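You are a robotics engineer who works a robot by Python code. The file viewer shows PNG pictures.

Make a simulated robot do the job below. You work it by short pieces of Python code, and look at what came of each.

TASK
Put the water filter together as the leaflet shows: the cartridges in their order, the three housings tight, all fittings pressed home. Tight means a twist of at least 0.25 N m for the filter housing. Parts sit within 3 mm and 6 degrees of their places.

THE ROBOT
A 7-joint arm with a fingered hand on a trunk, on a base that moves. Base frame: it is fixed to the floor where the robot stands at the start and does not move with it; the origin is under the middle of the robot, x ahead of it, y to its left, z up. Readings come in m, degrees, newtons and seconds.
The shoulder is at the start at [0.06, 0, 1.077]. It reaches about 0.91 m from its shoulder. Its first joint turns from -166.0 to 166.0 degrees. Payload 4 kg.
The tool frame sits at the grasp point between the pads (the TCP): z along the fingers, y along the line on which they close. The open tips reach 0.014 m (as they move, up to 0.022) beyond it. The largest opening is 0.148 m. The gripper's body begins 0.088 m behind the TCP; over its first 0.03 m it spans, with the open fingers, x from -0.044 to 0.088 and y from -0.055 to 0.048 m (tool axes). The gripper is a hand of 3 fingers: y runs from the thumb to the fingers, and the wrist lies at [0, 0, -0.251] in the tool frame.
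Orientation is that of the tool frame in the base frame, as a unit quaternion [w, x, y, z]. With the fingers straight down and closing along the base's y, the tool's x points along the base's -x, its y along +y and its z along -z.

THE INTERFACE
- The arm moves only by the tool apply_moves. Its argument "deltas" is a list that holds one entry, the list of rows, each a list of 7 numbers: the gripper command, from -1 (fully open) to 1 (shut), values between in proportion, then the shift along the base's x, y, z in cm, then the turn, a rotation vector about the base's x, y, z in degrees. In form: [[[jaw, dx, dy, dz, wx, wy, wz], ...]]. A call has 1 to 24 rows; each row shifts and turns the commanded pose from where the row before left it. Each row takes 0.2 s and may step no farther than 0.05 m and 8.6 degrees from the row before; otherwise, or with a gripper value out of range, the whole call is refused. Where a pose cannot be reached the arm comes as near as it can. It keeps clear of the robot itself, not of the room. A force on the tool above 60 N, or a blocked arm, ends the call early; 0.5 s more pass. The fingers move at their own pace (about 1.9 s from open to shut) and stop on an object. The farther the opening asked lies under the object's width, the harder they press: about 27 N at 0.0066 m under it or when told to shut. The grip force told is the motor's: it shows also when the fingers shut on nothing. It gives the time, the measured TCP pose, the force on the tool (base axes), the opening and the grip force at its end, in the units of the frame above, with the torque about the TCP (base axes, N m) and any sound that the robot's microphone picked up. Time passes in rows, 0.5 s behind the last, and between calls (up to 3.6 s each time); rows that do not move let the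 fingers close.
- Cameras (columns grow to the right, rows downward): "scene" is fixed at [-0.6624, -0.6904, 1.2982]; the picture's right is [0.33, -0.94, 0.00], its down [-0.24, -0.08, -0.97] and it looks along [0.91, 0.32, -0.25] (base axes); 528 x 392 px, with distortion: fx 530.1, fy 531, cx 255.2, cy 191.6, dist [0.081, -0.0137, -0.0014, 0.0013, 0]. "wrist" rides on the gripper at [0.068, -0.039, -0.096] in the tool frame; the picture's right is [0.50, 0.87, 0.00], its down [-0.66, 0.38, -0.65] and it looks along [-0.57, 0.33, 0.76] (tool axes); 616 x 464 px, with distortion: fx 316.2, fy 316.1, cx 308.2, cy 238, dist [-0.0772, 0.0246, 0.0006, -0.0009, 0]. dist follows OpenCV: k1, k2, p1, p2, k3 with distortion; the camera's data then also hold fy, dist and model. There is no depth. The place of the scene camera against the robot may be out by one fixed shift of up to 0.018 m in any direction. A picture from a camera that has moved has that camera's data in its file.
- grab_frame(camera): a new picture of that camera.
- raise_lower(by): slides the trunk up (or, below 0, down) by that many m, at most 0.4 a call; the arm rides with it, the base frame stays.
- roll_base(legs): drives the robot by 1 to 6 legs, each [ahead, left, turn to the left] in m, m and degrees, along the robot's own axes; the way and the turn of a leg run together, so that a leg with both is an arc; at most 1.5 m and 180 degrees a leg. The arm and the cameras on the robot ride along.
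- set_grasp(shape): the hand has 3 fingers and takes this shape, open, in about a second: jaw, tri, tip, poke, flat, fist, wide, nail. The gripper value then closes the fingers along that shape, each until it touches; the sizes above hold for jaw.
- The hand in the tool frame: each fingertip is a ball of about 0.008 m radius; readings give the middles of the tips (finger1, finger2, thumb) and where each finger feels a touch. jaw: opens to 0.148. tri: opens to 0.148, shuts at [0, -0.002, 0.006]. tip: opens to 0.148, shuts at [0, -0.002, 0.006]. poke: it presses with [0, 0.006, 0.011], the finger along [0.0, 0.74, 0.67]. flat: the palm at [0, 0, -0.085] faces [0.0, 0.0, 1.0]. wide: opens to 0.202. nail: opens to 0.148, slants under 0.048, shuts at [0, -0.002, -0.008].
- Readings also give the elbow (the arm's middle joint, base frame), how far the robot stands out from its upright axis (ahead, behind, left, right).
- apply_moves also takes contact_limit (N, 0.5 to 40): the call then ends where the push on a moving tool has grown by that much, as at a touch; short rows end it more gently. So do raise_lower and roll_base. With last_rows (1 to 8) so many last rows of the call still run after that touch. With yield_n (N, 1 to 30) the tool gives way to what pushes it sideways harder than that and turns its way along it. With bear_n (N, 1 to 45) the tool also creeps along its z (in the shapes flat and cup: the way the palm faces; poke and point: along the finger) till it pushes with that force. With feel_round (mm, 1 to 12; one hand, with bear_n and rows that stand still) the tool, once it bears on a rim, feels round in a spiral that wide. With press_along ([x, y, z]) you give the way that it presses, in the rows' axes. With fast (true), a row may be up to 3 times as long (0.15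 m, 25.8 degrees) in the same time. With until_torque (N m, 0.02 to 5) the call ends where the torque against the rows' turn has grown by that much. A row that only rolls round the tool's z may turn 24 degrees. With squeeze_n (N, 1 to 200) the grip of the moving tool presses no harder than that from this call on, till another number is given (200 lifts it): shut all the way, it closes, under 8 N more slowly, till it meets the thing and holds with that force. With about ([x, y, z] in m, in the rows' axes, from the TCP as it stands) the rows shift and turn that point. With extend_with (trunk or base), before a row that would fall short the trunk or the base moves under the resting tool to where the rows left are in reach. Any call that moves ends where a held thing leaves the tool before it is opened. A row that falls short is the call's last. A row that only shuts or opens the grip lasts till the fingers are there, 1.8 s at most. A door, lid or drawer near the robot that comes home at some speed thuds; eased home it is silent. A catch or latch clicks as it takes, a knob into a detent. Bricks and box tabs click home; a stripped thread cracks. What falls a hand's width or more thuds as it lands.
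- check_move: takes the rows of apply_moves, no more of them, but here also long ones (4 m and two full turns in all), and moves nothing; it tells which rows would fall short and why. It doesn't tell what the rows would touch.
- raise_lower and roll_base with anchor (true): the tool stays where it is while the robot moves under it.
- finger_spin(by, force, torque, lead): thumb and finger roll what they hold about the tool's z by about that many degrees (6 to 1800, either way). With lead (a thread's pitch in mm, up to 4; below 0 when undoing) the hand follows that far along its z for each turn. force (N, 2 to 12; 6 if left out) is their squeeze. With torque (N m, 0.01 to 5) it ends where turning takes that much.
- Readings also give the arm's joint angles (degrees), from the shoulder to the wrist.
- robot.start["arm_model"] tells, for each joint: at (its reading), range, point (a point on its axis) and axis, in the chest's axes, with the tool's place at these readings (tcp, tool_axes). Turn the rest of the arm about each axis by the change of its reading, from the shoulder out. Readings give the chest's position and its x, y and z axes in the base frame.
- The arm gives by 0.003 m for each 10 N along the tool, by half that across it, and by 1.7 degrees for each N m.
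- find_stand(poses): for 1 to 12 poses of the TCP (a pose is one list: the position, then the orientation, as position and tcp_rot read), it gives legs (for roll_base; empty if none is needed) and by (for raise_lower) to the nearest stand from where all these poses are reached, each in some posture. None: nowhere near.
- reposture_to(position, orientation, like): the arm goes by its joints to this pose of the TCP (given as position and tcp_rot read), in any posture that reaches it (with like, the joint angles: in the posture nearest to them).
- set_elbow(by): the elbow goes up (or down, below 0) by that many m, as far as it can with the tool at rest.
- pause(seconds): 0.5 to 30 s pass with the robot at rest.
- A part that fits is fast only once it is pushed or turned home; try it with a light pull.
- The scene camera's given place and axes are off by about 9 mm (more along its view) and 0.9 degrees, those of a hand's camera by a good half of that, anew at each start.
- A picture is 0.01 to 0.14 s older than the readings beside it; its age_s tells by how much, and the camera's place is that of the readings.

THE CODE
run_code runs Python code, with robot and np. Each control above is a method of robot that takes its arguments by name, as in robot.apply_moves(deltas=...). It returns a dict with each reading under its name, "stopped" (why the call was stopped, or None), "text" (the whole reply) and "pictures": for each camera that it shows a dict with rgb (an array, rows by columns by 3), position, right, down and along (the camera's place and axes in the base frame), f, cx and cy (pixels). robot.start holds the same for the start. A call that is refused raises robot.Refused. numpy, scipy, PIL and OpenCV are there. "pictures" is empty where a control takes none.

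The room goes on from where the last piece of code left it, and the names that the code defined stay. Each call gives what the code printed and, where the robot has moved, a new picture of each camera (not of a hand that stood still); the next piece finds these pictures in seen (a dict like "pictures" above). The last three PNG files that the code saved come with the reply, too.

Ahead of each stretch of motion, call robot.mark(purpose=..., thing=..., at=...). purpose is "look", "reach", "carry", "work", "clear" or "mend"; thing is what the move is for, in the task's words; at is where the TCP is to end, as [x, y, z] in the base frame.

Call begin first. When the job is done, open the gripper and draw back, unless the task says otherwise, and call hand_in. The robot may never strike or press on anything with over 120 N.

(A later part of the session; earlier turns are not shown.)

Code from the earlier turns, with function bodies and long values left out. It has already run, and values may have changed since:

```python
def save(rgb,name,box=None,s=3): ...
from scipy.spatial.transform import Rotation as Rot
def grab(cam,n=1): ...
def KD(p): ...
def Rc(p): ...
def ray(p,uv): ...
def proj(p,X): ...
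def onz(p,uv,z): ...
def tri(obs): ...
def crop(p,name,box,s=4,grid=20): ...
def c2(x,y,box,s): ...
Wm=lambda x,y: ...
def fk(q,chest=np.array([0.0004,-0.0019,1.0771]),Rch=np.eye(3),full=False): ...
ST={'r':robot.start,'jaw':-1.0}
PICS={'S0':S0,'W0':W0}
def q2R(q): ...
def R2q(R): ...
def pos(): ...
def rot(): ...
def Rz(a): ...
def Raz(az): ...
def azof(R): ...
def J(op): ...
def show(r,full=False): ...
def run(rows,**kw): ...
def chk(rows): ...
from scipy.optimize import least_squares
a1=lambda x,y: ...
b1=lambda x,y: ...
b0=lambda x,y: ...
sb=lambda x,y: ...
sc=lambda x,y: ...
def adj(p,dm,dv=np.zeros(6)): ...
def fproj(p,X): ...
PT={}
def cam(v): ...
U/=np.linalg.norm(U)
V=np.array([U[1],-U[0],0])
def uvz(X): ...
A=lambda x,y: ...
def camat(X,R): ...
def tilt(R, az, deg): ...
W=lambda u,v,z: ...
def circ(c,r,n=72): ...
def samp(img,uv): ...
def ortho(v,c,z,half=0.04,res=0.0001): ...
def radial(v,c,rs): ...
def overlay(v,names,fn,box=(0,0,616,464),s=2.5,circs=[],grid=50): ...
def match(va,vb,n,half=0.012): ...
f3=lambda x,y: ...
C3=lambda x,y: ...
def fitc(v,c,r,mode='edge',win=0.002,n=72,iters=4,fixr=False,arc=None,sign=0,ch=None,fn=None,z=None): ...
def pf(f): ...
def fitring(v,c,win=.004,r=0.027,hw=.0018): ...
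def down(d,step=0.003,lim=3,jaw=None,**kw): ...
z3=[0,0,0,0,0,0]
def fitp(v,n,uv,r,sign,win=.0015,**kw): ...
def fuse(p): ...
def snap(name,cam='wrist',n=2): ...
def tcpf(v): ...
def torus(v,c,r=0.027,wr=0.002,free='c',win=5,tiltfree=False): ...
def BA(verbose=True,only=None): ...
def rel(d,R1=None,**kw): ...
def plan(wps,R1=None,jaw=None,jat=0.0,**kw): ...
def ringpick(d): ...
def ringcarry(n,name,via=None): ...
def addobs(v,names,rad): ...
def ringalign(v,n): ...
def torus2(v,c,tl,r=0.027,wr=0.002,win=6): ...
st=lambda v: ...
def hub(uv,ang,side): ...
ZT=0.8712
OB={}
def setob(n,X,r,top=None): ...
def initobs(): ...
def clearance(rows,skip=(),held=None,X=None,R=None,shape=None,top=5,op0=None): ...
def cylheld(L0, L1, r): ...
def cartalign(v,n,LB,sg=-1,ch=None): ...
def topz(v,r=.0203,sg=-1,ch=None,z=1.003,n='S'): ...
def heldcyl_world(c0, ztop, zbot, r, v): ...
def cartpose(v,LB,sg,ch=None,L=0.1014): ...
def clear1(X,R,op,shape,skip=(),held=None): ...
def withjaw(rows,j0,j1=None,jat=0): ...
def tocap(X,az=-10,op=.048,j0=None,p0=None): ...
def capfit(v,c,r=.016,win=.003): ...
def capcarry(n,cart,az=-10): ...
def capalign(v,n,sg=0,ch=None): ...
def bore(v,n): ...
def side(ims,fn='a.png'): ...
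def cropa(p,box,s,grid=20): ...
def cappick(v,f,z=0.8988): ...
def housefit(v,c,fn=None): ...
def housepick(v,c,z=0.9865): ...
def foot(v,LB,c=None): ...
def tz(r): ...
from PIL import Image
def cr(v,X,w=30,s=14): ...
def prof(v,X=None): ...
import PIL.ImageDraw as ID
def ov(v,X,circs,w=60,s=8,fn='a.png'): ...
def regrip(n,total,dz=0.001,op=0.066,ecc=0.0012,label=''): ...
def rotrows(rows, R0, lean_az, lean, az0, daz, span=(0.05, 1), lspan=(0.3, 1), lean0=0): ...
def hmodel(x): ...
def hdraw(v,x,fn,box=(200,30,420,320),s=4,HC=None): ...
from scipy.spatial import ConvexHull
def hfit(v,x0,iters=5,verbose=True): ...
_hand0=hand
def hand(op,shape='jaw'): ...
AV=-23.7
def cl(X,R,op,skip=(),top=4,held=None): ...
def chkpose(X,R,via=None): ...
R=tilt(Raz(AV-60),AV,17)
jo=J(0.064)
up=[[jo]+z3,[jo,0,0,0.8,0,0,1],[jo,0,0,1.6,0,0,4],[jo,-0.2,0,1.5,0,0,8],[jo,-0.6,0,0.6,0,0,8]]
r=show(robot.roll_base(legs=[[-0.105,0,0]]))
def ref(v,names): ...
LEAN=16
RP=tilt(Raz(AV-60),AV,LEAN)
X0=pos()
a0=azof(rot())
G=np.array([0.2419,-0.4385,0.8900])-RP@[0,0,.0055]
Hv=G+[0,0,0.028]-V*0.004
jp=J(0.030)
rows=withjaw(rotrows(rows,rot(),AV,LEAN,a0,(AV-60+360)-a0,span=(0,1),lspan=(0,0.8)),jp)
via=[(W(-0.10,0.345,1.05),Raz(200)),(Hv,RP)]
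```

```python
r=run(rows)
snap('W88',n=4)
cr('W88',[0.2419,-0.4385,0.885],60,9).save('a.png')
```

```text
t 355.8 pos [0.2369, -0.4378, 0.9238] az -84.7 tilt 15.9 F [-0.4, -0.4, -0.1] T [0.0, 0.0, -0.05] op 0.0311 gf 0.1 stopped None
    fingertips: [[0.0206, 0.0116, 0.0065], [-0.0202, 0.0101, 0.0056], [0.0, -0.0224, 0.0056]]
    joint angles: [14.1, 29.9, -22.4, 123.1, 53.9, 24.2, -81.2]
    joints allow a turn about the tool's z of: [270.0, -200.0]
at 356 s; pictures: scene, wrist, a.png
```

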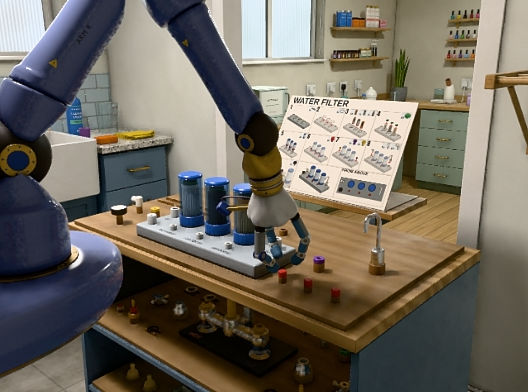

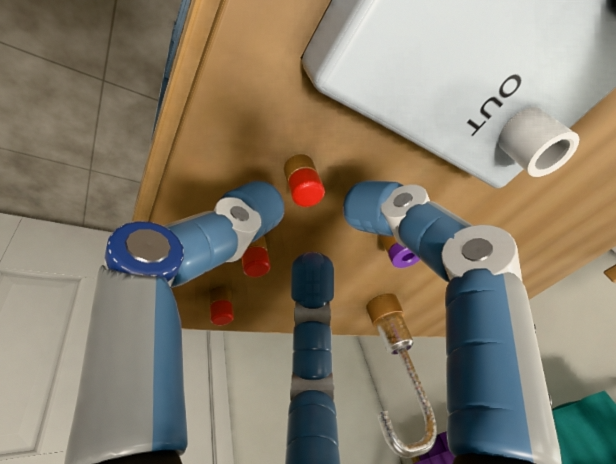

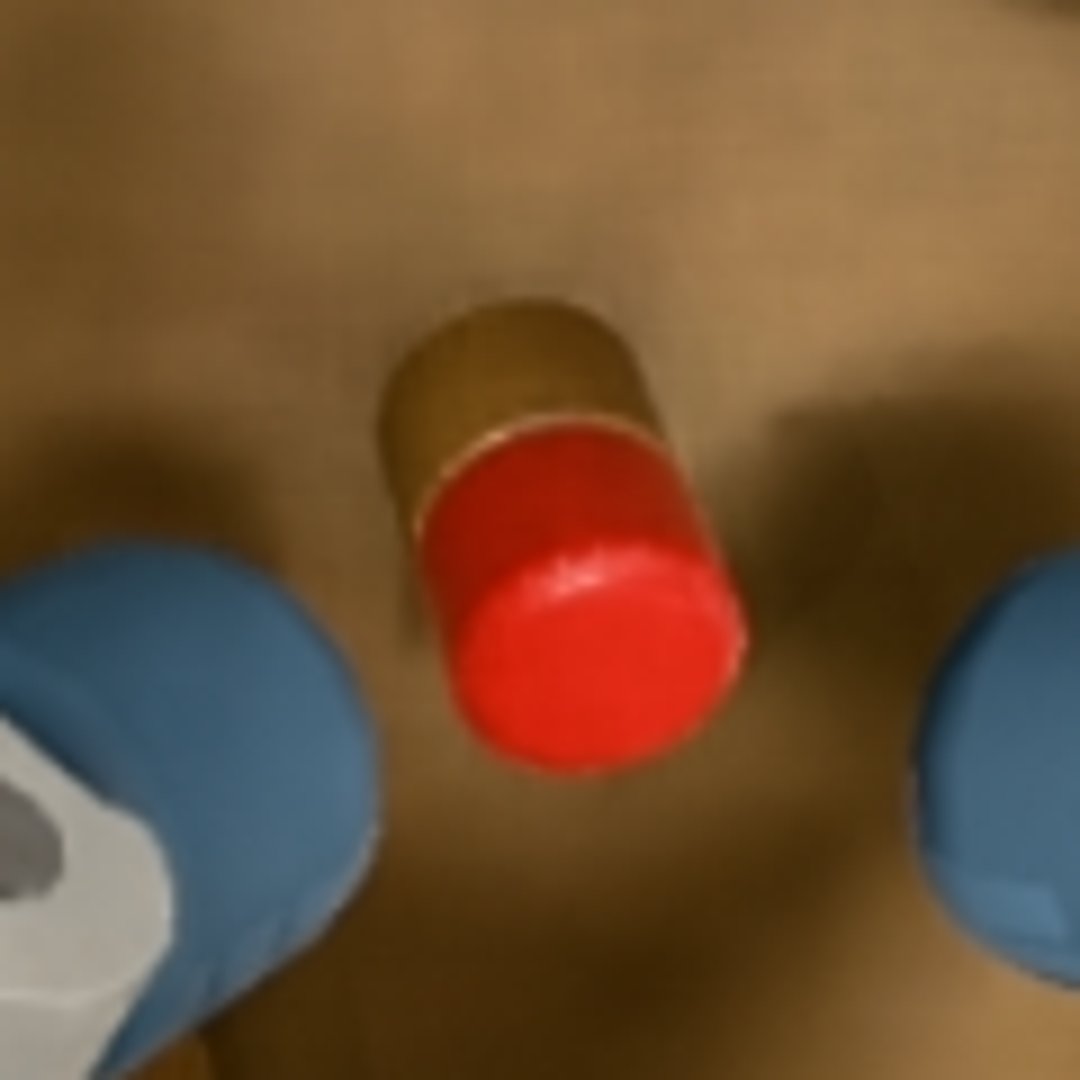

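```python
def sfit(v,groups,x0,free,ch,iters=6,w0=5,thr=8,mask=None,prior=None,verbose=True,N=48):
    """outline fit of a turned part. x=[cx,cy,cz,lx,ly,*dims]; groups(dims)->list of convex groups [(h,r),..]; mask(gi,ci,q,nn)->bool"""
    p=cam(v); img=p.get('f32',p['rgb']).astype(float); x=np.array(x0,float); free=list(free)
    B=ch(img) if callable(ch) else img@np.array(ch,float)
    A=np.linspace(0,2*np.pi,N,endpoint=False)
    for it in range(iters):
        M=hmodel(x); items=[]; gs=groups(x[5:])
        for gi,circs in enumerate(gs):
            uv=np.concatenate([fproj(p,M(h,r_,A)) for h,r_ in circs]); hv=ConvexHull(uv).vertices; cen=uv.mean(0)
            for k_,i in enumerate(hv):
                j=hv[(k_+1)%len(hv)]; segs=[(i,i,0.)]
                if i//N!=j//N:
                    m=int(np.linalg.norm(uv[i]-uv[j])/2.0); segs+=[(i,j,(a+1)/(m+1)) for a in range(m)]
                for a,b,t in segs:
                    q0=uv[a]*(1-t)+uv[b]*t
                    tg=(uv[b]-uv[a]) if a!=b else fproj(p,M(*circs[a//N],np.array([A[a%N]+.01])))[0]-uv[a]
                    nn=np.array([tg[1],-tg[0]]); nn/=np.linalg.norm(nn); nn*=np.sign(nn@(q0-cen))
                    if mask is not None and not mask(gi,a//N if a==b else -1,q0,nn): continue
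                    if not(3<q0[0]<img.shape[1]-4 and 3<q0[1]<img.shape[0]-4): continue
                    w=max(w0*0.6**it,1.6); s=np.linspace(-w,w,41); q=q0+s[:,None]*nn
                    g=samp(B,q-nn*.7)-samp(B,q+nn*.7); k=g.argmax()
                    if 0<k<40 and g[k]>thr:
                        ww=np.clip(g-0.6*g[k],0,None)*(np.abs(s-s[k])<1.5); items.append((gi,a,b,t,*(q0+nn*(ww@s)/ww.sum()),*nn))
        I=np.array(items)
        def res(y):
            z=x.copy(); z[free]=y; M=hmodel(z); U_=[np.concatenate([fproj(p,M(h,r_,A)) for h,r_ in c]) for c in groups(z[5:])]
            uv=np.array([U_[int(g)][int(a)]*(1-t)+U_[int(g)][int(b)]*t for g,a,b,t in I[:,:4]]); e=((uv-I[:,4:6])*I[:,6:8]).sum(1)
            return e if prior is None else np.r_[e,prior(z)]
        so=least_squares(res,x[free],loss='cauchy',f_scale=.3,x_scale=[.01 if k in(3,4) else .001 for k in free]); x[free]=so.x
    e=res(x[free]); ST['I']=I
    try: sd=np.sqrt(np.diag(np.linalg.inv(so.jac.T@so.jac)))*0.3
    except Exception: sd=np.zeros(len(free))
    if verbose: print(v,'c',np.round(x[:3],4),'lean',np.round(np.degrees(x[3:5]),1),'dims mm',np.round(x[5:]*1000,2),'n',len(I),'med %.2f'%np.median(np.abs(e)),'sd',np.round([np.degrees(s_) if k in(3,4) else s_*1000 for k,s_ in zip(free,sd)],2))
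    return x
def sdraw(v,x,groups,fn='a.png',w=45,s=10,extra=[],pts=True,at=None):
    p=cam(v); M=hmodel(x); c=x[:3] if at is None else at; uv=fproj(p,c); x0,y0=int(uv[0]),int(uv[1]); im=cr(v,c,w,s); d=ID.Draw(im)
    def dot(u,col,r=1.5): a,b=(u[0]-(x0-w)+.5)*s,(u[1]-(y0-w)+.5)*s; d.ellipse((a-r,b-r,a+r,b+r),fill=col)
    for g in groups(x[5:]):
        for h,r_ in g:
            for u in fproj(p,M(h,r_,np.linspace(0,2*np.pi,48))): dot(u,'yellow')
    for c_,r_ in extra:
        for u in fproj(p,circ(np.array(c_,float),r_,48)): dot(u,'cyan')
    if pts and 'I' in ST:
        for u in ST['I'][:,4:6]: dot(u,'lime',2)
    if fn: im.save(fn)
    return im
red=lambda im:100*(im[...,0]-1.0*im[...,1]*1.6)/(im[...,0]+im[...,1]+20)
plug=lambda d:[[(0,d[0]),(d[1]-.0012,d[0]),(d[1],d[0]-.0012)]]
hb=sfit('W88',lambda d:[[(0,d[0]),(.011,d[0])]],[0.2419,-0.4385,ZT,0,0,.0083],[0,1,5],[-.4,-.4,-.2],thr=4,mask=lambda g,c,q,n:c==0)
x=sfit('W88',plug,[0.2419,-0.4385,0.883,0,0,.008,.0115],[0,1,5,6],red)
x=sfit('W88',plug,[hb[0],hb[1],0.883,0,0,.008,.0115],[2,5,6],red); sdraw('W88',x,plug,extra=[(hb[:3],hb[5])])
ref('W88',['OUT']); print(tcpf('W88'))
```

```text
W88 c [ 0.2429 -0.4397  0.8712] lean [0. 0.] dims mm [8.07] n 23 med 0.07 sd [0.07 0.12 0.09]
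W88 c [ 0.243  -0.4396  0.883 ] lean [0. 0.] dims mm [ 7.67 12.16] n 62 med 0.09 sd [0.04 0.08 0.05 0.15]
W88 c [ 0.2429 -0.4397  0.8829] lean [0. 0.] dims mm [ 7.68 12.14] n 62 med 0.12 sd [0.11 0.05 0.17]
W88 OUT c [ 0.3378 -0.3992  0.9227] r 7.36 n 65 rms 0.16 uv [552.1 154.7] off mm [ 1.4 -0.5  0. ]
[ 0.2371 -0.4381  0.924 ]
at 356 s; pictures: a.png
```

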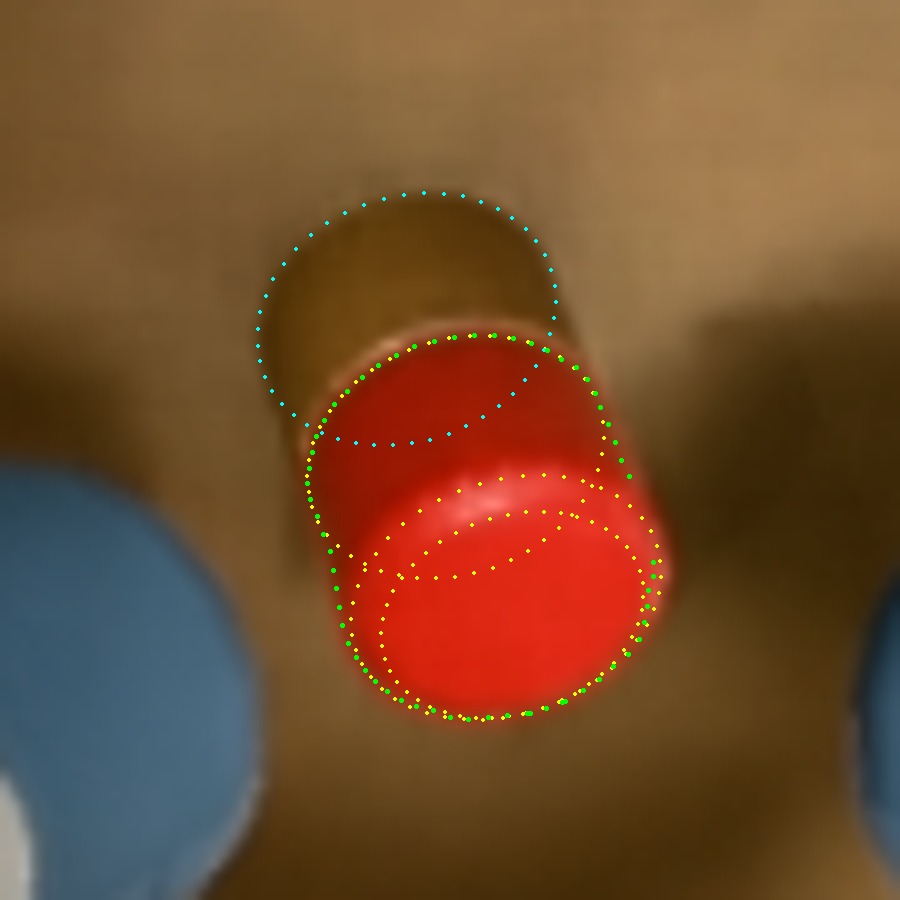

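```python
def pick(v,C,sq=20,fr=(.4,.4,.2),lat=(.6,.4,0),skip=()):
    G=np.array(C)-PICS[v]['Rt']@[0,0,.0055]; d=(G-tcpf(v))*100; j=ST['jaw']; print('move cm',np.round(d,2))
    rows=[[j,d[0]*a,d[1]*a,d[2]*b,0,0,0] for a,b in zip(lat,fr)]
    clearance(rows,skip=skip)
    return G,rows
G,rows=pick('W88',[0.2430,-0.4396,0.8898])
robot.mark(purpose='reach',thing='first red plug',at=G.tolist())
r=run(rows+[[ST['jaw']]+z3,[1]+z3],squeeze_n=20)
snap('W89',n=4); print(tcpf('W89'),G)
cr('W89',[0.243,-0.4396,0.888],60,9).save('a.png')
```

```text
move cm [ 0.45 -0.09 -2.89]
clearance mm: table 3 (thtip, row 3), r1 3 (thtip, row 2), plate 7 (f1tip, row 3), r2 19 (f2tip, row 3), OUT 44 (f1mid, row 3)
t 357.9 pos [0.2412, -0.4408, 0.895] az -84.8 tilt 15.9 F [-2.0, 0.7, 0.4] T [0.01, 0.05, 0.01] op 0.0124 gf 14.4 stopped None
    mean force: [-0.32, 0.26, 0.11]
    fingertips: [[0.012, 0.0067, 0.0065], [-0.0096, 0.0047, 0.0047], [0.0003, -0.0145, 0.0053]]
    touch: [[0.0078, 0.0038, 0.0045], [-0.0048, 0.0037, 0.0047], [0.0016, -0.0098, 0.0077]]
    joint angles: [18.3, 34.0, -16.9, 122.4, 59.6, 20.4, -86.8]
    joints allow a turn about the tool's z of: [270.0, -200.0]
[ 0.2414 -0.4409  0.8947] [ 0.2416 -0.439   0.8951]
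at 358 s; pictures: scene, wrist, a.png
```

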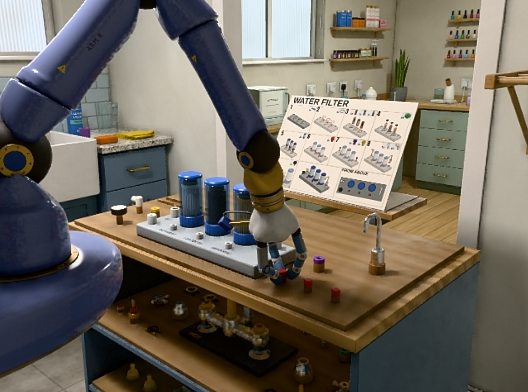

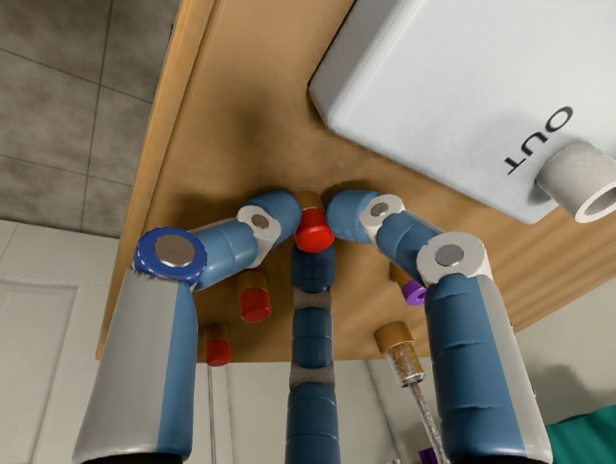

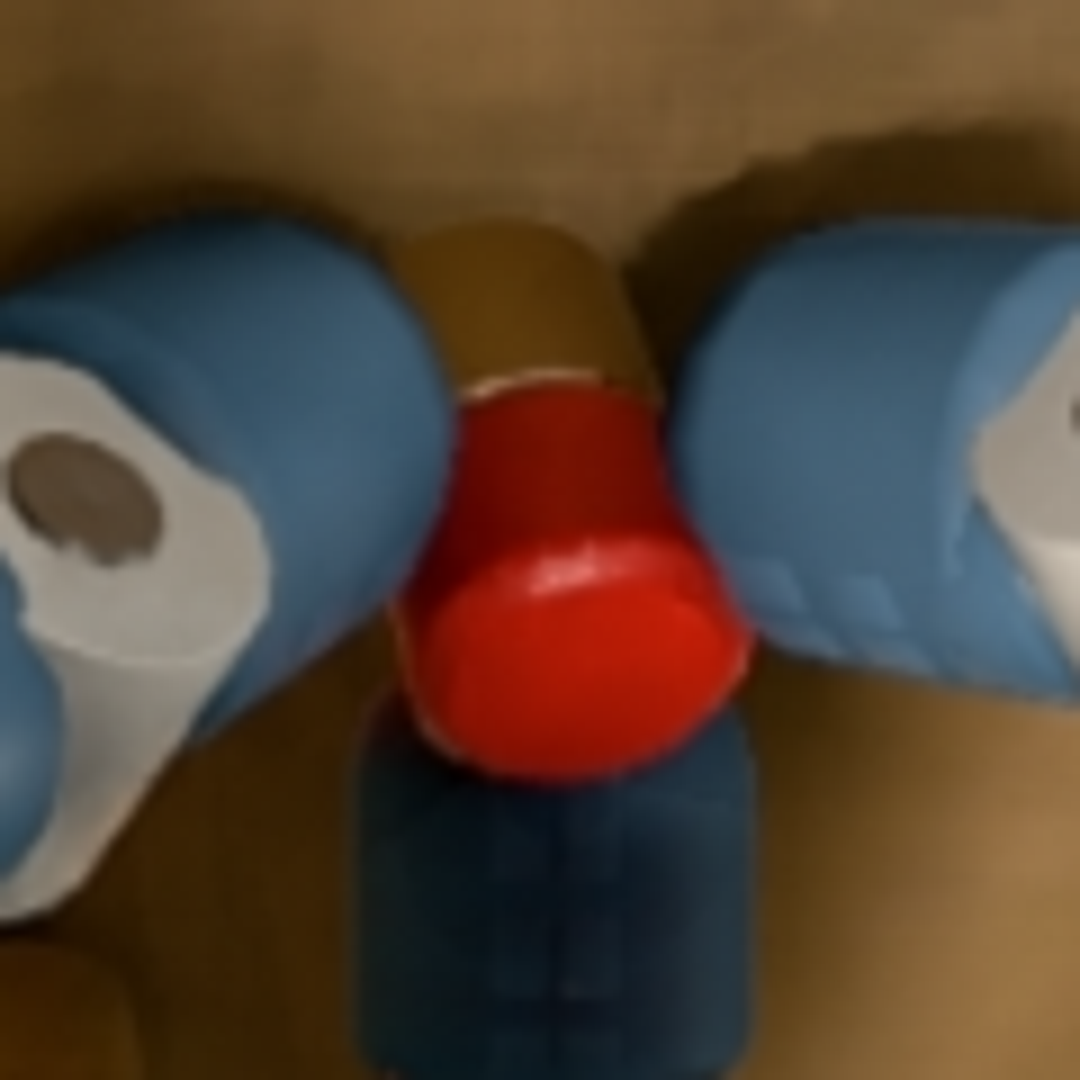

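```python
t=tcpf('W89'); OB.pop('r1',None)
off=np.array([0.2430,-0.4400,0.883])-t; print(off)
Hv=np.array([*PT['vM'][:2],0.9126+0.020])+[0.0008,-0.0004,0]-off; X0=pos()
lift=[[1,0,0,0.4,0,0,0],[1,0,0,0.8,0,0,0],[1,0,0,1.2,0,0,0]]
rows=plan([X0+[0.003,0.008,0.05],Hv-U*0.04-V*0.008+[0,0,0.008],Hv],p0=X0+[0,0,0.024],v=0.03,rad=0.03)
rows=lift+withjaw(rows,1); print(len(rows),chk(rows))
held=heldcyl_world([0.2430,-0.4400],0.895,0.871,0.008,'W89')
clearance(rows,held=held,skip=('table',))
robot.mark(purpose='carry',thing='first red plug',at=(Hv-[0,0,0.02]).tolist())
r=run(rows)
snap('W90',n=4); print(tcpf('W90'),Hv)
cr('W90',tcpf('W90')+off,70,8).save('a.png')
```

```text
[ 0.0016  0.0009 -0.0117]
11 every row is in reach
clearance mm: vM 8 (held, row 11), orange 9 (f1prox, row 9), plate 15 (f1mid, row 1), r2 23 (f2tip, row 1), colM 24 (held, row 11)
t 360.6 pos [0.3043, -0.3023, 0.9439] az -84.9 tilt 16.1 F [0.0, 0.2, 0.4] T [0.03, -0.02, 0.0] op 0.0124 gf 14.0 stopped None
    fingertips: [[0.0107, 0.0068, 0.0053], [-0.0096, 0.0047, 0.0047], [-0.0001, -0.0138, 0.0058]]
    touch: [[0.0073, 0.0039, 0.0051], [-0.0053, 0.0029, 0.0052], [0.001, -0.0095, 0.006]]
    joint angles: [-14.3, 21.6, -26.6, 133.1, 46.9, 16.4, -53.0]
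    joints allow a turn about the tool's z of: [250.0, -230.0]
[ 0.3045 -0.302   0.9433] [ 0.3054 -0.3047  0.9443]
at 361 s; pictures: scene, wrist, a.png
```

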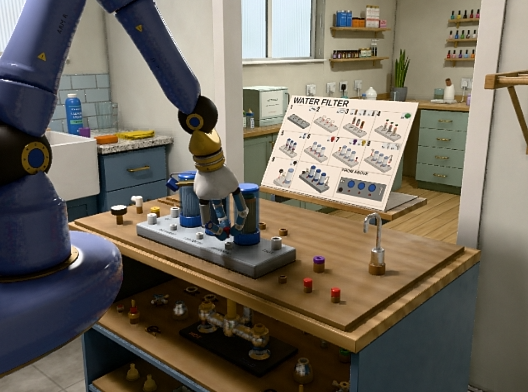

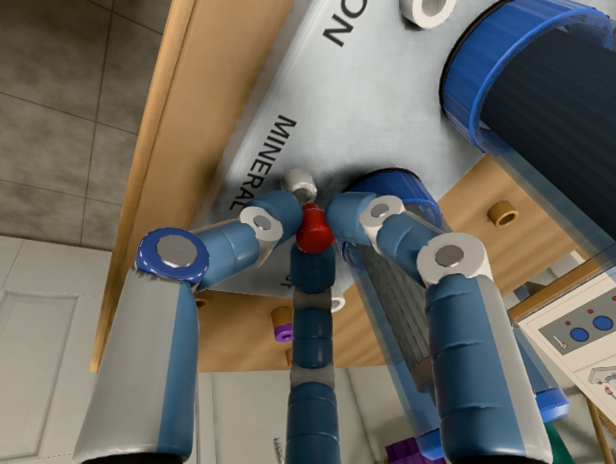

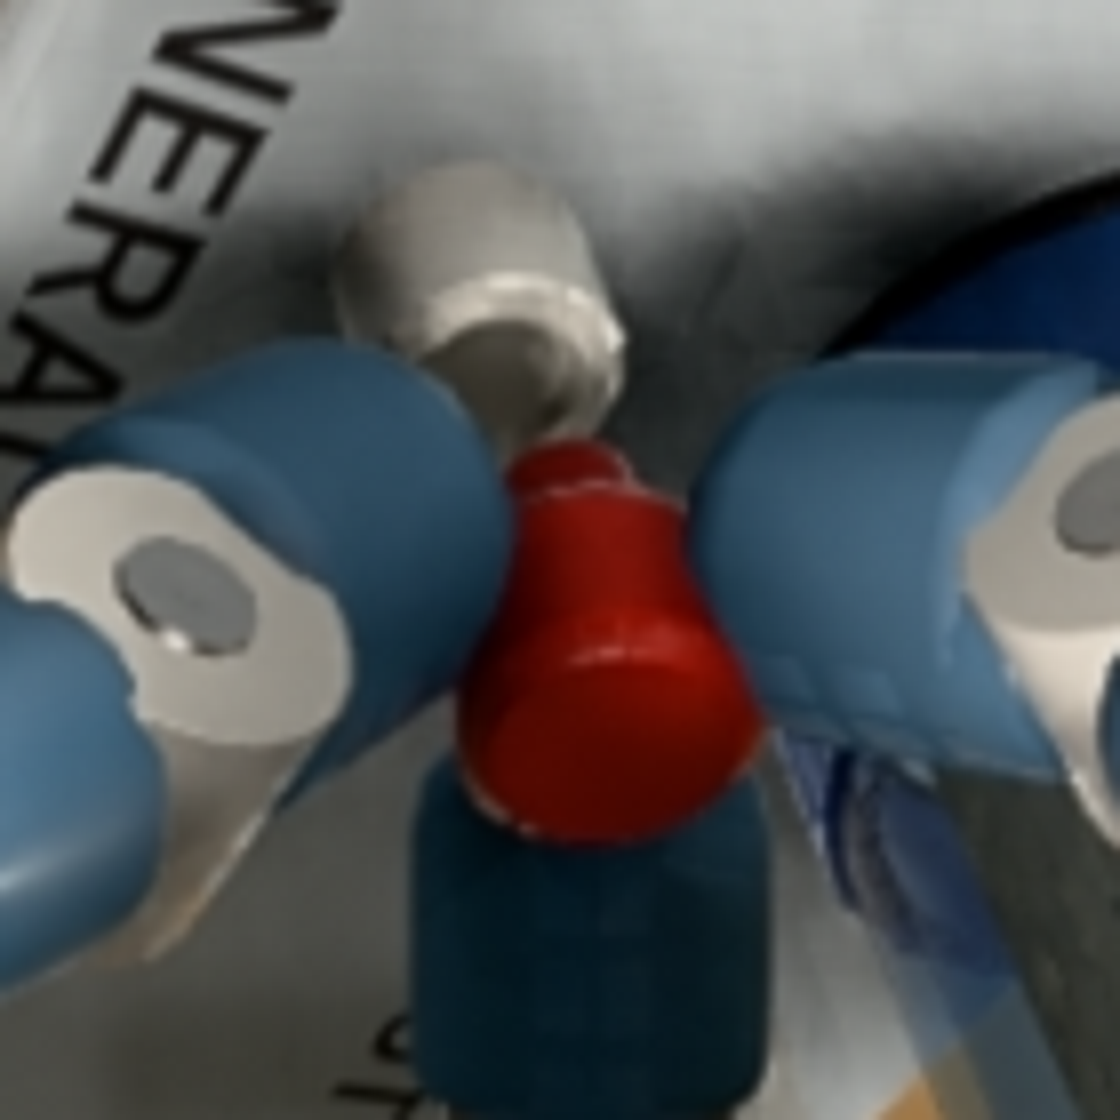

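```python
red=[1,-0.8,-0.4]
plugS=lambda d:[[(0,d[0]),(.012-.0012,d[0]),(.012,d[0]-.0012)],[(-d[1],d[2]),(-.002,d[2])]]
def pm(v):
    B=PICS[v].get('f32',PICS[v]['rgb']).astype(float)
    def m(g,c,q,n):
        if g==1: return c==0 and n[1]<-0.35
        if c==0: return n[1]<-0.8
        return c>0 and n[1]>0.15
    return m
xa=sfit('W89',plug,[0.243,-0.44,0.883,0,0,.0079,.012],[0,1,5],red,mask=pm('W89'))
xa=sfit('W89',plug,xa,[0,1,2,5],red,mask=pm('W89'))
t=tcpf('W90'); x0=[*(t+xa[:3]-tcpf('W89')),0,0,.0079,.010,.004]
xb=sfit('W90',plugS,x0,[0,1,6],red,mask=pm('W90'),w0=4)
xc=sfit('W90',plugS,xb,[0,1,3,4,6],red,mask=pm('W90'),w0=2)
a=fitc('W90',PT['vM'],.0044,win=.002,sign=1,fixr=True,arc=(20,170)); print(pf(a))
b=fitc('W90',PT['vC'],.0044,win=.002,sign=1); print(pf(b),b['c']-PT['vC'])
sdraw('W90',xc,plugS,extra=[(a['c'],.0044),(a['c'],.008),(a['c']-[0,0,.0106],.008)])
i1=cr('W89',PICS['W89']['tcp'],40,8); 
A_=np.clip(PICS['W89']['f32'],0,255)[185:265,275:355]; B_=np.clip(PICS['W90']['f32'],0,255)[185:265,275:355]
Image.fromarray(np.concatenate([A_,B_],1).astype(np.uint8)).resize((1600,800),Image.BICUBIC).save('b.png')
```

```text
W89 c [ 0.2437 -0.442   0.883 ] lean [0. 0.] dims mm [ 7.89 12.  ] n 35 med 0.15 sd [0.07 0.05 0.04]
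W89 c [ 0.2412 -0.4352  0.8891] lean [0. 0.] dims mm [ 6.99 12.  ] n 36 med 0.07 sd [0.67 1.79 1.61 0.23]
W90 c [ 0.3046 -0.2954  0.9376] lean [0. 0.] dims mm [7.9 5.7 4. ] n 39 med 0.26 sd [0.08 0.1  0.13]
W90 c [ 0.3055 -0.2985  0.9376] lean [-13.3  28.6] dims mm [ 7.9 19.8  4. ] n 40 med 0.13 sd [0.18 0.55 1.17 3.42 4.66]
c [ 0.3064 -0.3034  0.9126] r 4.40 n 24 rms 0.10 uv [300.3 194.5]
c [ 0.3433 -0.2213  0.9126] r 4.50 n 34 rms 0.05 uv [433.9   0.5] [ 0.0008 -0.0004  0.    ]
at 361 s; pictures: a.png, b.png
```

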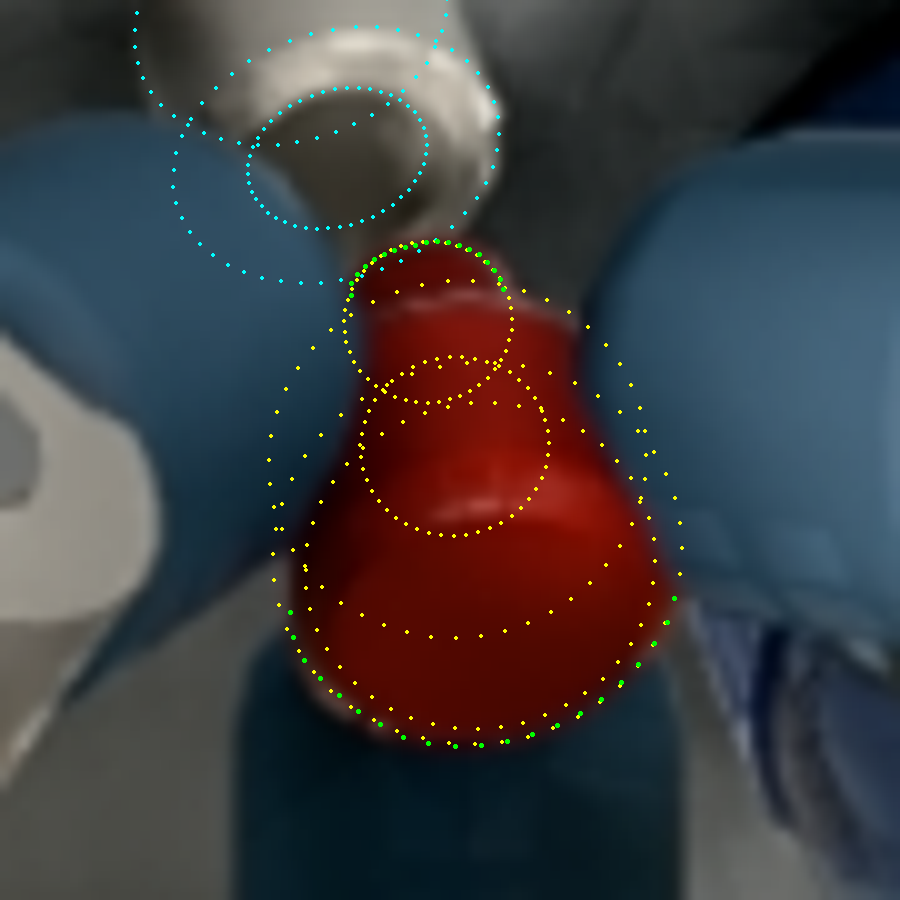

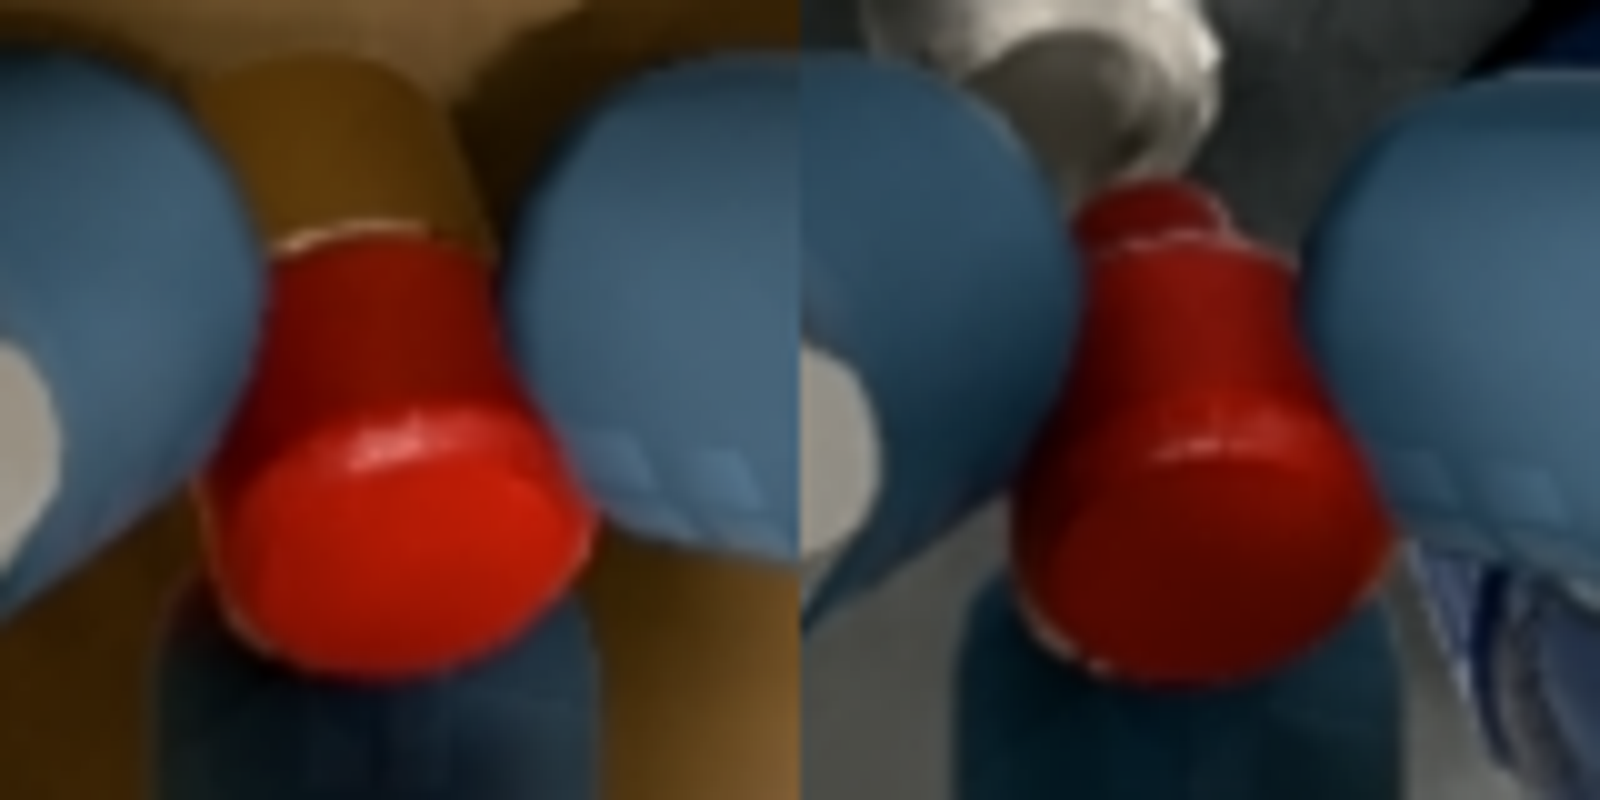

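```python
hb=sfit('W89',lambda d:[[(0,d[0]),(.011,d[0])]],[0.2435,-0.4415,ZT,0,0,.0081],[0,1],[-.4,-.4,-.2],thr=3,mask=lambda g,c,q,n:c==0 and n[1]<-.3 and n[0]>-.45)
ref('W89',['OUT'])
xa=sfit('W89',plug,[0.243,-0.44,0.883,0,0,.0079,.012],[0,1],red,mask=pm('W89'))
offp=xa[:3]-tcpf('W89'); print('off',offp)
Rrel=PICS['W90']['Rt']@PICS['W89']['Rt'].T
x0=[*(tcpf('W90')+Rrel@offp),0,0,.0079,.010,.004]; print(np.round(x0,4))
xb=sfit('W90',plugS,x0,[0,1,6],red,mask=pm('W90'),w0=4)
sdraw('W90',xb,plugS,extra=[(a['c'],.0044),(a['c'],.008),(a['c']-[0,0,.0106],.008)])
print('vent - plug mm',(a['c']-xb[:3])*1000)
```

```text
W89 c [ 0.2432 -0.4418  0.8712] lean [0. 0.] dims mm [8.1] n 12 med 0.08 sd [0.12 0.07]
W89 OUT c [ 0.3394 -0.4021  0.9227] r 6.77 n 36 rms 0.18 uv [603.5 201.4] off mm [ 3.1 -3.4  0. ]
W89 c [ 0.2437 -0.442   0.883 ] lean [0. 0.] dims mm [ 7.9 12. ] n 35 med 0.13 sd [0.08 0.05]
off [ 0.0023 -0.0011 -0.0117]
[ 0.3068 -0.3031  0.9316  0.      0.      0.0079  0.01    0.004 ]
W90 c [ 0.3069 -0.3033  0.9316] lean [0. 0.] dims mm [7.9  8.15 4.  ] n 50 med 0.23 sd [0.1  0.05 0.15]
vent - plug mm [ -0.5258  -0.075  -19.0003]
at 361 s; pictures: a.png
```

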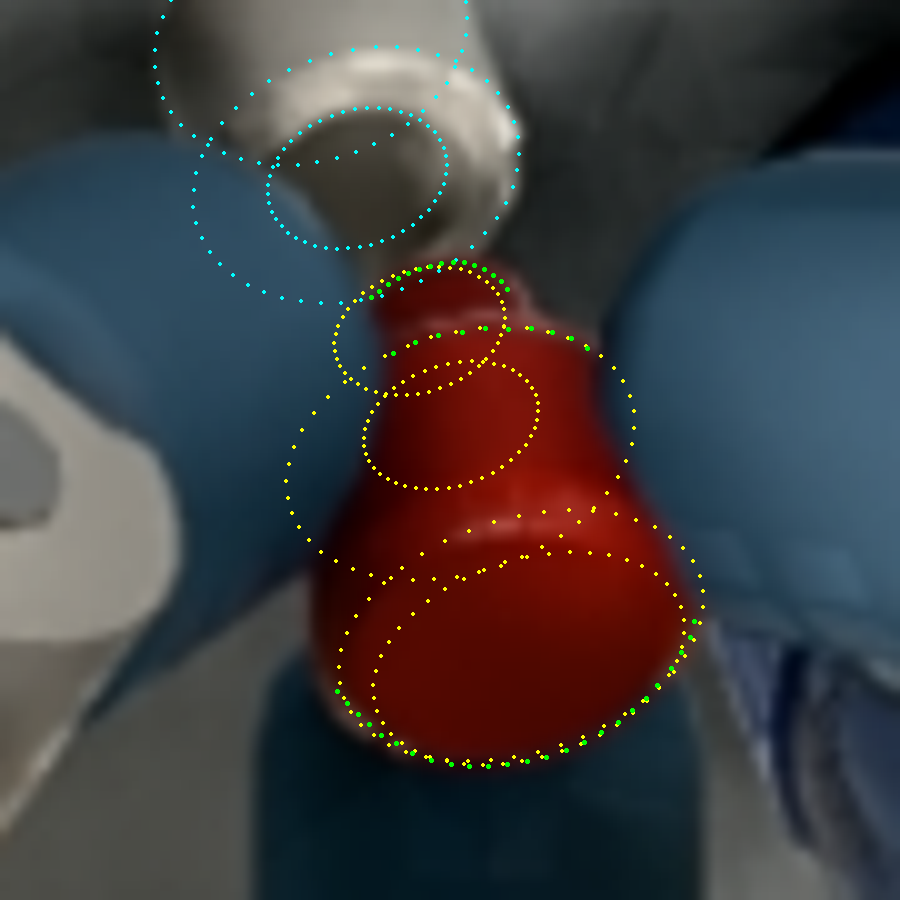

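```python
def pm2(g,c,q,n):
    if g==1: return c==0 and n[1]<-0.3 and n[0]>-.55
    if c==0: return n[1]<-0.85
    return (c>0 and n[1]>0.1) or (n[0]<-.9 and q[1]>231)
pr=lambda z:[(z[3]*U[0]+z[4]*U[1])/0.03,(z[6]-.009)/.002]
xc=sfit('W90',plugS,xb,[0,1,3,4,6],red,mask=pm2,w0=2.5,prior=pr)
sdraw('W90',xc,plugS,extra=[(a['c'],.0044)])
tip=hmodel(xc)(-xc[6],0,np.zeros(1))[0]; print('lean along V',np.degrees(xc[3:5]@V[:2]),'tip',tip,'vent-tip',(a['c']-tip)*1000)
xd=sfit('W89',plug,xa,[0,1,3,4],red,mask=pm2,w0=2.5,prior=lambda z:[(z[3]*U[0]+z[4]*U[1])/0.03])
```

```text
W90 c [ 0.3073 -0.3036  0.9316] lean [-5.8  2.5] dims mm [7.9  8.89 4.  ] n 55 med 0.16 sd [0.07 0.09 0.6  0.69 0.18]
lean along V -6.308762891923426 tip [ 0.3082 -0.304   0.9228] vent-tip [ -1.7708   0.5646 -10.1663]
W89 c [ 0.2438 -0.4421  0.883 ] lean [-1.9  0.9] dims mm [ 7.9 12. ] n 43 med 0.11 sd [0.18 0.09 1.58 0.81]
at 361 s; pictures: a.png
```

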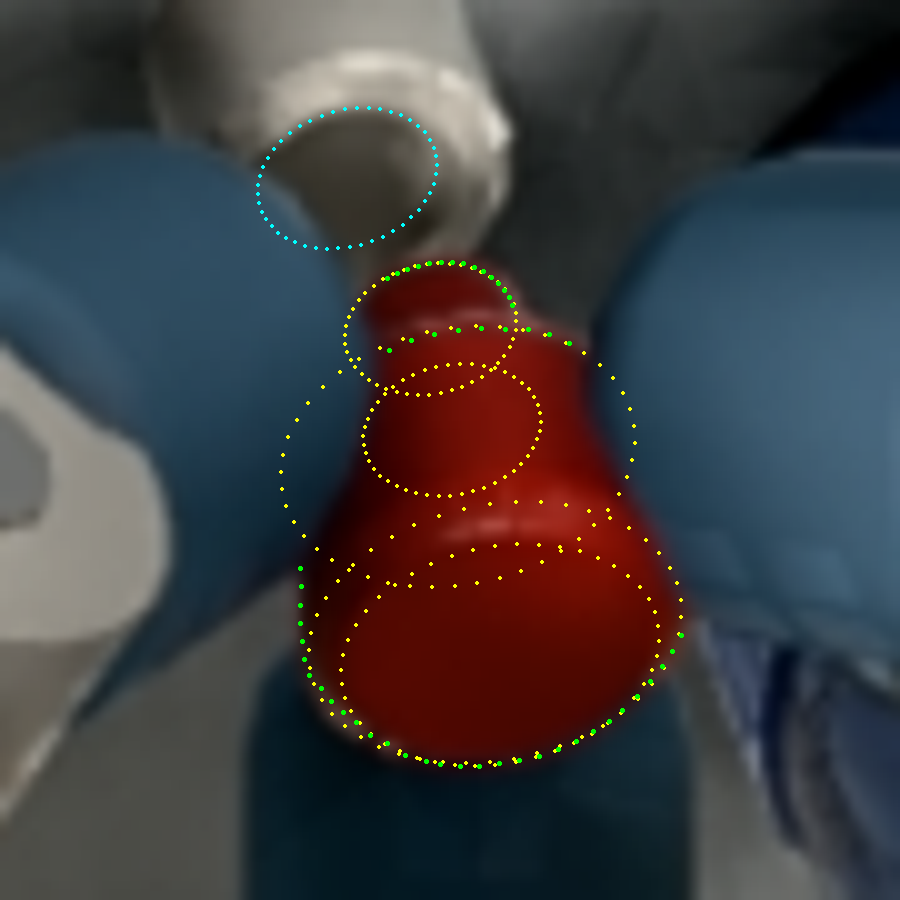

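```python
t=tcpf('W90'); d=(a['c']-tip); d[2]+=0.003
w=np.array([np.sin(np.radians(AV)),-np.cos(np.radians(AV)),0])*(-2.5)
rows=[[1,d[0]*70,d[1]*70,d[2]*50,*(w*.6).tolist()],[1,d[0]*30,d[1]*30,d[2]*50,*(w*.4).tolist()]]
r=run(rows,about=(tip-t).tolist())
def plugfit(v,v0,x0,vent):
    R_=PICS[v]['Rt']@PICS[v0]['Rt'].T; ax=R_@np.array([x0[3],x0[4],1]); x=np.array([*(tcpf(v)+R_@(x0[:3]-tcpf(v0))),ax[0]/ax[2],ax[1]/ax[2],*x0[5:]])
    return x
snap('W91',n=4); xe=plugfit('W91','W90',xc,'vM')
ventg=lambda d:[[(-.0106,.008),(-.0007,.008),(0,.0074)]]
a2=fitc('W91',PT['vM'],.0044,win=.002,sign=1,fixr=True,arc=(40,170)); print(pf(a2))
b=fitc('W91',PT['vC'],.0044,win=.002,sign=1); print(None if b is None else (pf(b),b['c']-PT['vC']))
tip=hmodel(xe)(-xe[6],0,np.zeros(1))[0]; print('lean',np.degrees(xe[3:5]),'tip',tip,'vent-tip',(a2['c']-tip)*1000)
sdraw('W91',xe,plugS,extra=[(a2['c'],.0044),(a2['c'],.008),(a2['c']-[0,0,.0106],.008)],pts=False)
print(cl(tcpf('W91')-[0,0,.012],rot(),.0124,('vM',)))
```

```text
t 361.4 pos [0.3053, -0.3012, 0.9366] az -84.6 tilt 13.7 F [-0.5, 0.4, 0.3] T [0.01, -0.01, 0.0] op 0.0125 gf 14.1 stopped None
    fingertips: [[0.0107, 0.0068, 0.0053], [-0.0097, 0.0056, 0.0056], [-0.0001, -0.0138, 0.0058]]
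    touch: [[0.0073, 0.0036, 0.0042], [-0.0042, 0.0034, 0.0049], [0.0005, -0.0089, 0.0051]]
    joint angles: [-16.5, 23.8, -28.8, 131.4, 44.4, 18.6, -49.8]
    joints allow a turn about the tool's z of: [250.0, -230.0]
c [ 0.3069 -0.3042  0.9126] r 4.40 n 17 rms 0.09 uv [304.4 205.5]
('c [ 0.3439 -0.2216  0.9126] r 4.45 n 47 rms 0.08 uv [445.4   9.8]', array([ 0.0014, -0.0006,  0.    ]))
lean [-3.5543  1.5692] tip [ 0.3078 -0.3029  0.916 ] vent-tip [-0.8989 -1.3031 -3.4569]
plate 5 (thtip), orange 5 (palm), colM 18 (f2tip), black 23 (f1prox)
at 361 s; pictures: scene, wrist, a.png
```

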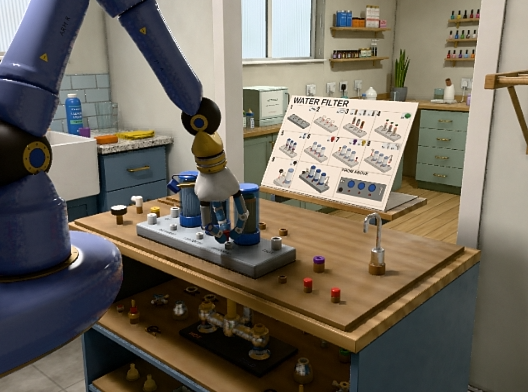

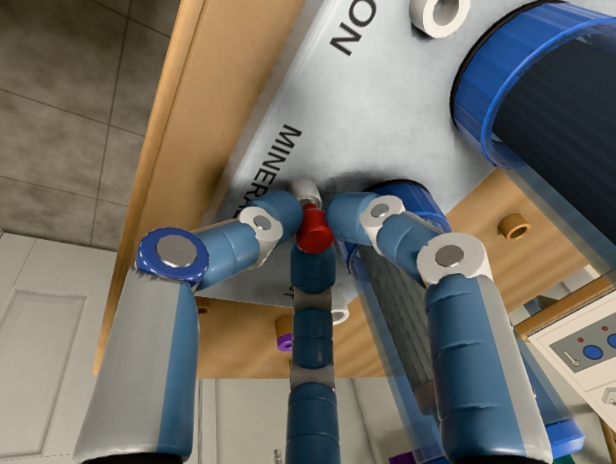

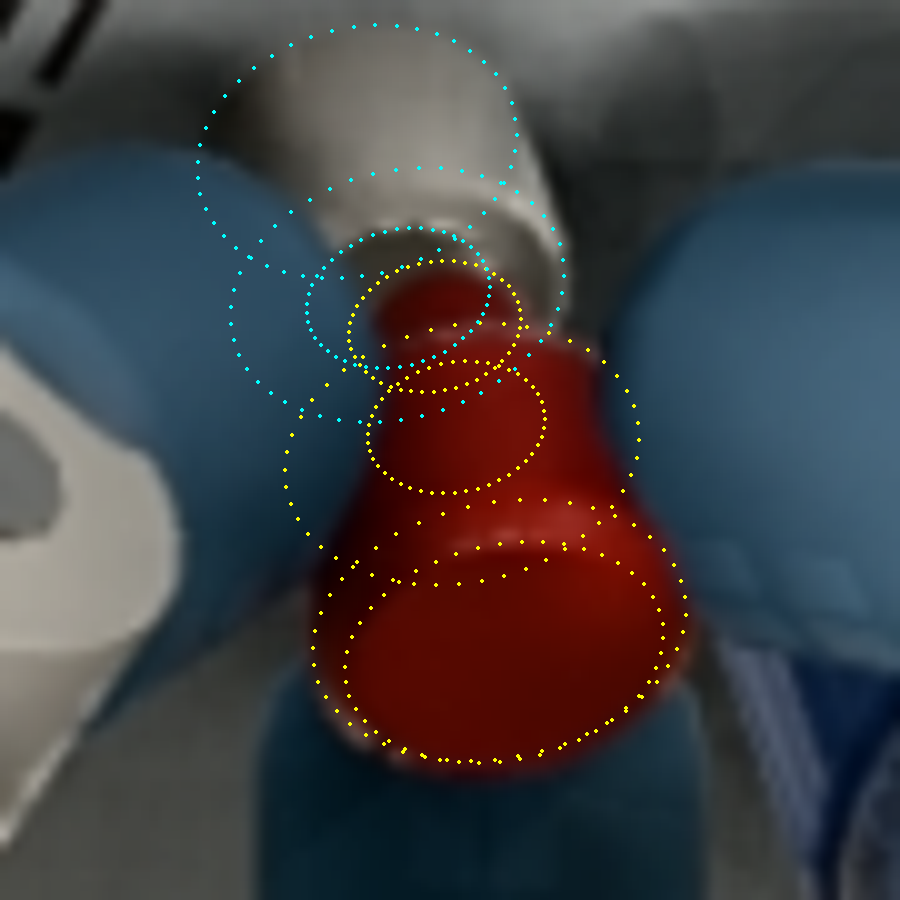

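```python
def camR(v): p=cam(v); return np.array([p['right'],p['down'],p['along']]).T
def carryfit(v,v0,x0):
    R_=camR(v)@camR(v0).T; ax=R_@np.array([x0[3],x0[4],1]); return np.array([*(cam(v)['position']+R_@(x0[:3]-cam(v0)['position'])),ax[0]/ax[2],ax[1]/ax[2],*x0[5:]])
xe=carryfit('W91','W90',xc); print(np.round(xe,4))
xe=sfit('W91',plugS,xe,[0,1,3,4],red,mask=pm2,w0=2.5,prior=lambda z:[(z[3]*U[0]+z[4]*U[1])/0.02])
tip=hmodel(xe)(-xe[6],0,np.zeros(1))[0]; print('tip',tip,'vent-tip',(a2['c']-tip)*1000)
```

```text
[ 0.3074 -0.303   0.9253 -0.0643  0.0314  0.0079  0.0089  0.004 ]
W91 c [ 0.3074 -0.303   0.9253] lean [-3.7  1.6] dims mm [7.9  8.89 4.  ] n 55 med 0.12 sd [0.05 0.05 0.44 0.35]
tip [ 0.308  -0.3033  0.9165] vent-tip [-1.1376 -0.9134 -3.8813]
at 361 s; pictures: none, as the robot has not moved
```

```python
robot.mark(purpose='work',thing='first red plug',at=(pos()+[-.001,-.001,-.0128]).tolist())
z0=tcpf('W91')[2]
rows=[[1,-0.10,-0.085,-0.12,0,0,0]]+[[1,0,0,-0.2,0,0,0]]*7
r=run(rows,contact_limit=4)
snap('W92',n=4); print('down',(z0-tcpf('W92')[2])*1000)
xe2=carryfit('W92','W91',xe); sdraw('W92',xe2,plugS,pts=False); print(xe2)
```

```text
t 363.6 pos [0.3039, -0.3032, 0.9244] az -84.6 tilt 13.7 F [1.3, -3.3, -0.9] T [-0.03, 0.03, 0.02] op 0.013 gf 20.5 stopped stopped in row 8: the force on the tool changed by as much as was asked; the commanded pose now lies on the row's line, as far along as the tool got
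    fingertips: [[0.0109, 0.0083, 0.0048], [-0.0095, 0.0069, 0.0054], [-0.0001, -0.0126, 0.0054]]
    touch: [[0.0074, 0.0053, 0.0053], [-0.0051, 0.0037, 0.0048], [0.0013, -0.0078, 0.0065]]
    joint angles: [-13.0, 25.3, -25.2, 131.5, 47.4, 16.7, -53.1]
    joints allow a turn about the tool's z of: [250.0, -230.0]
    stopped in row 8: the force on the tool changed by as much as was asked; the commanded pose now lies on the row's line, as far along as the tool got
down 12.673480683082715
[ 0.3065 -0.3045  0.9124 -0.0626  0.0248  0.0079  0.0089  0.004 ]
at 364 s; pictures: scene, wrist, a.png
```

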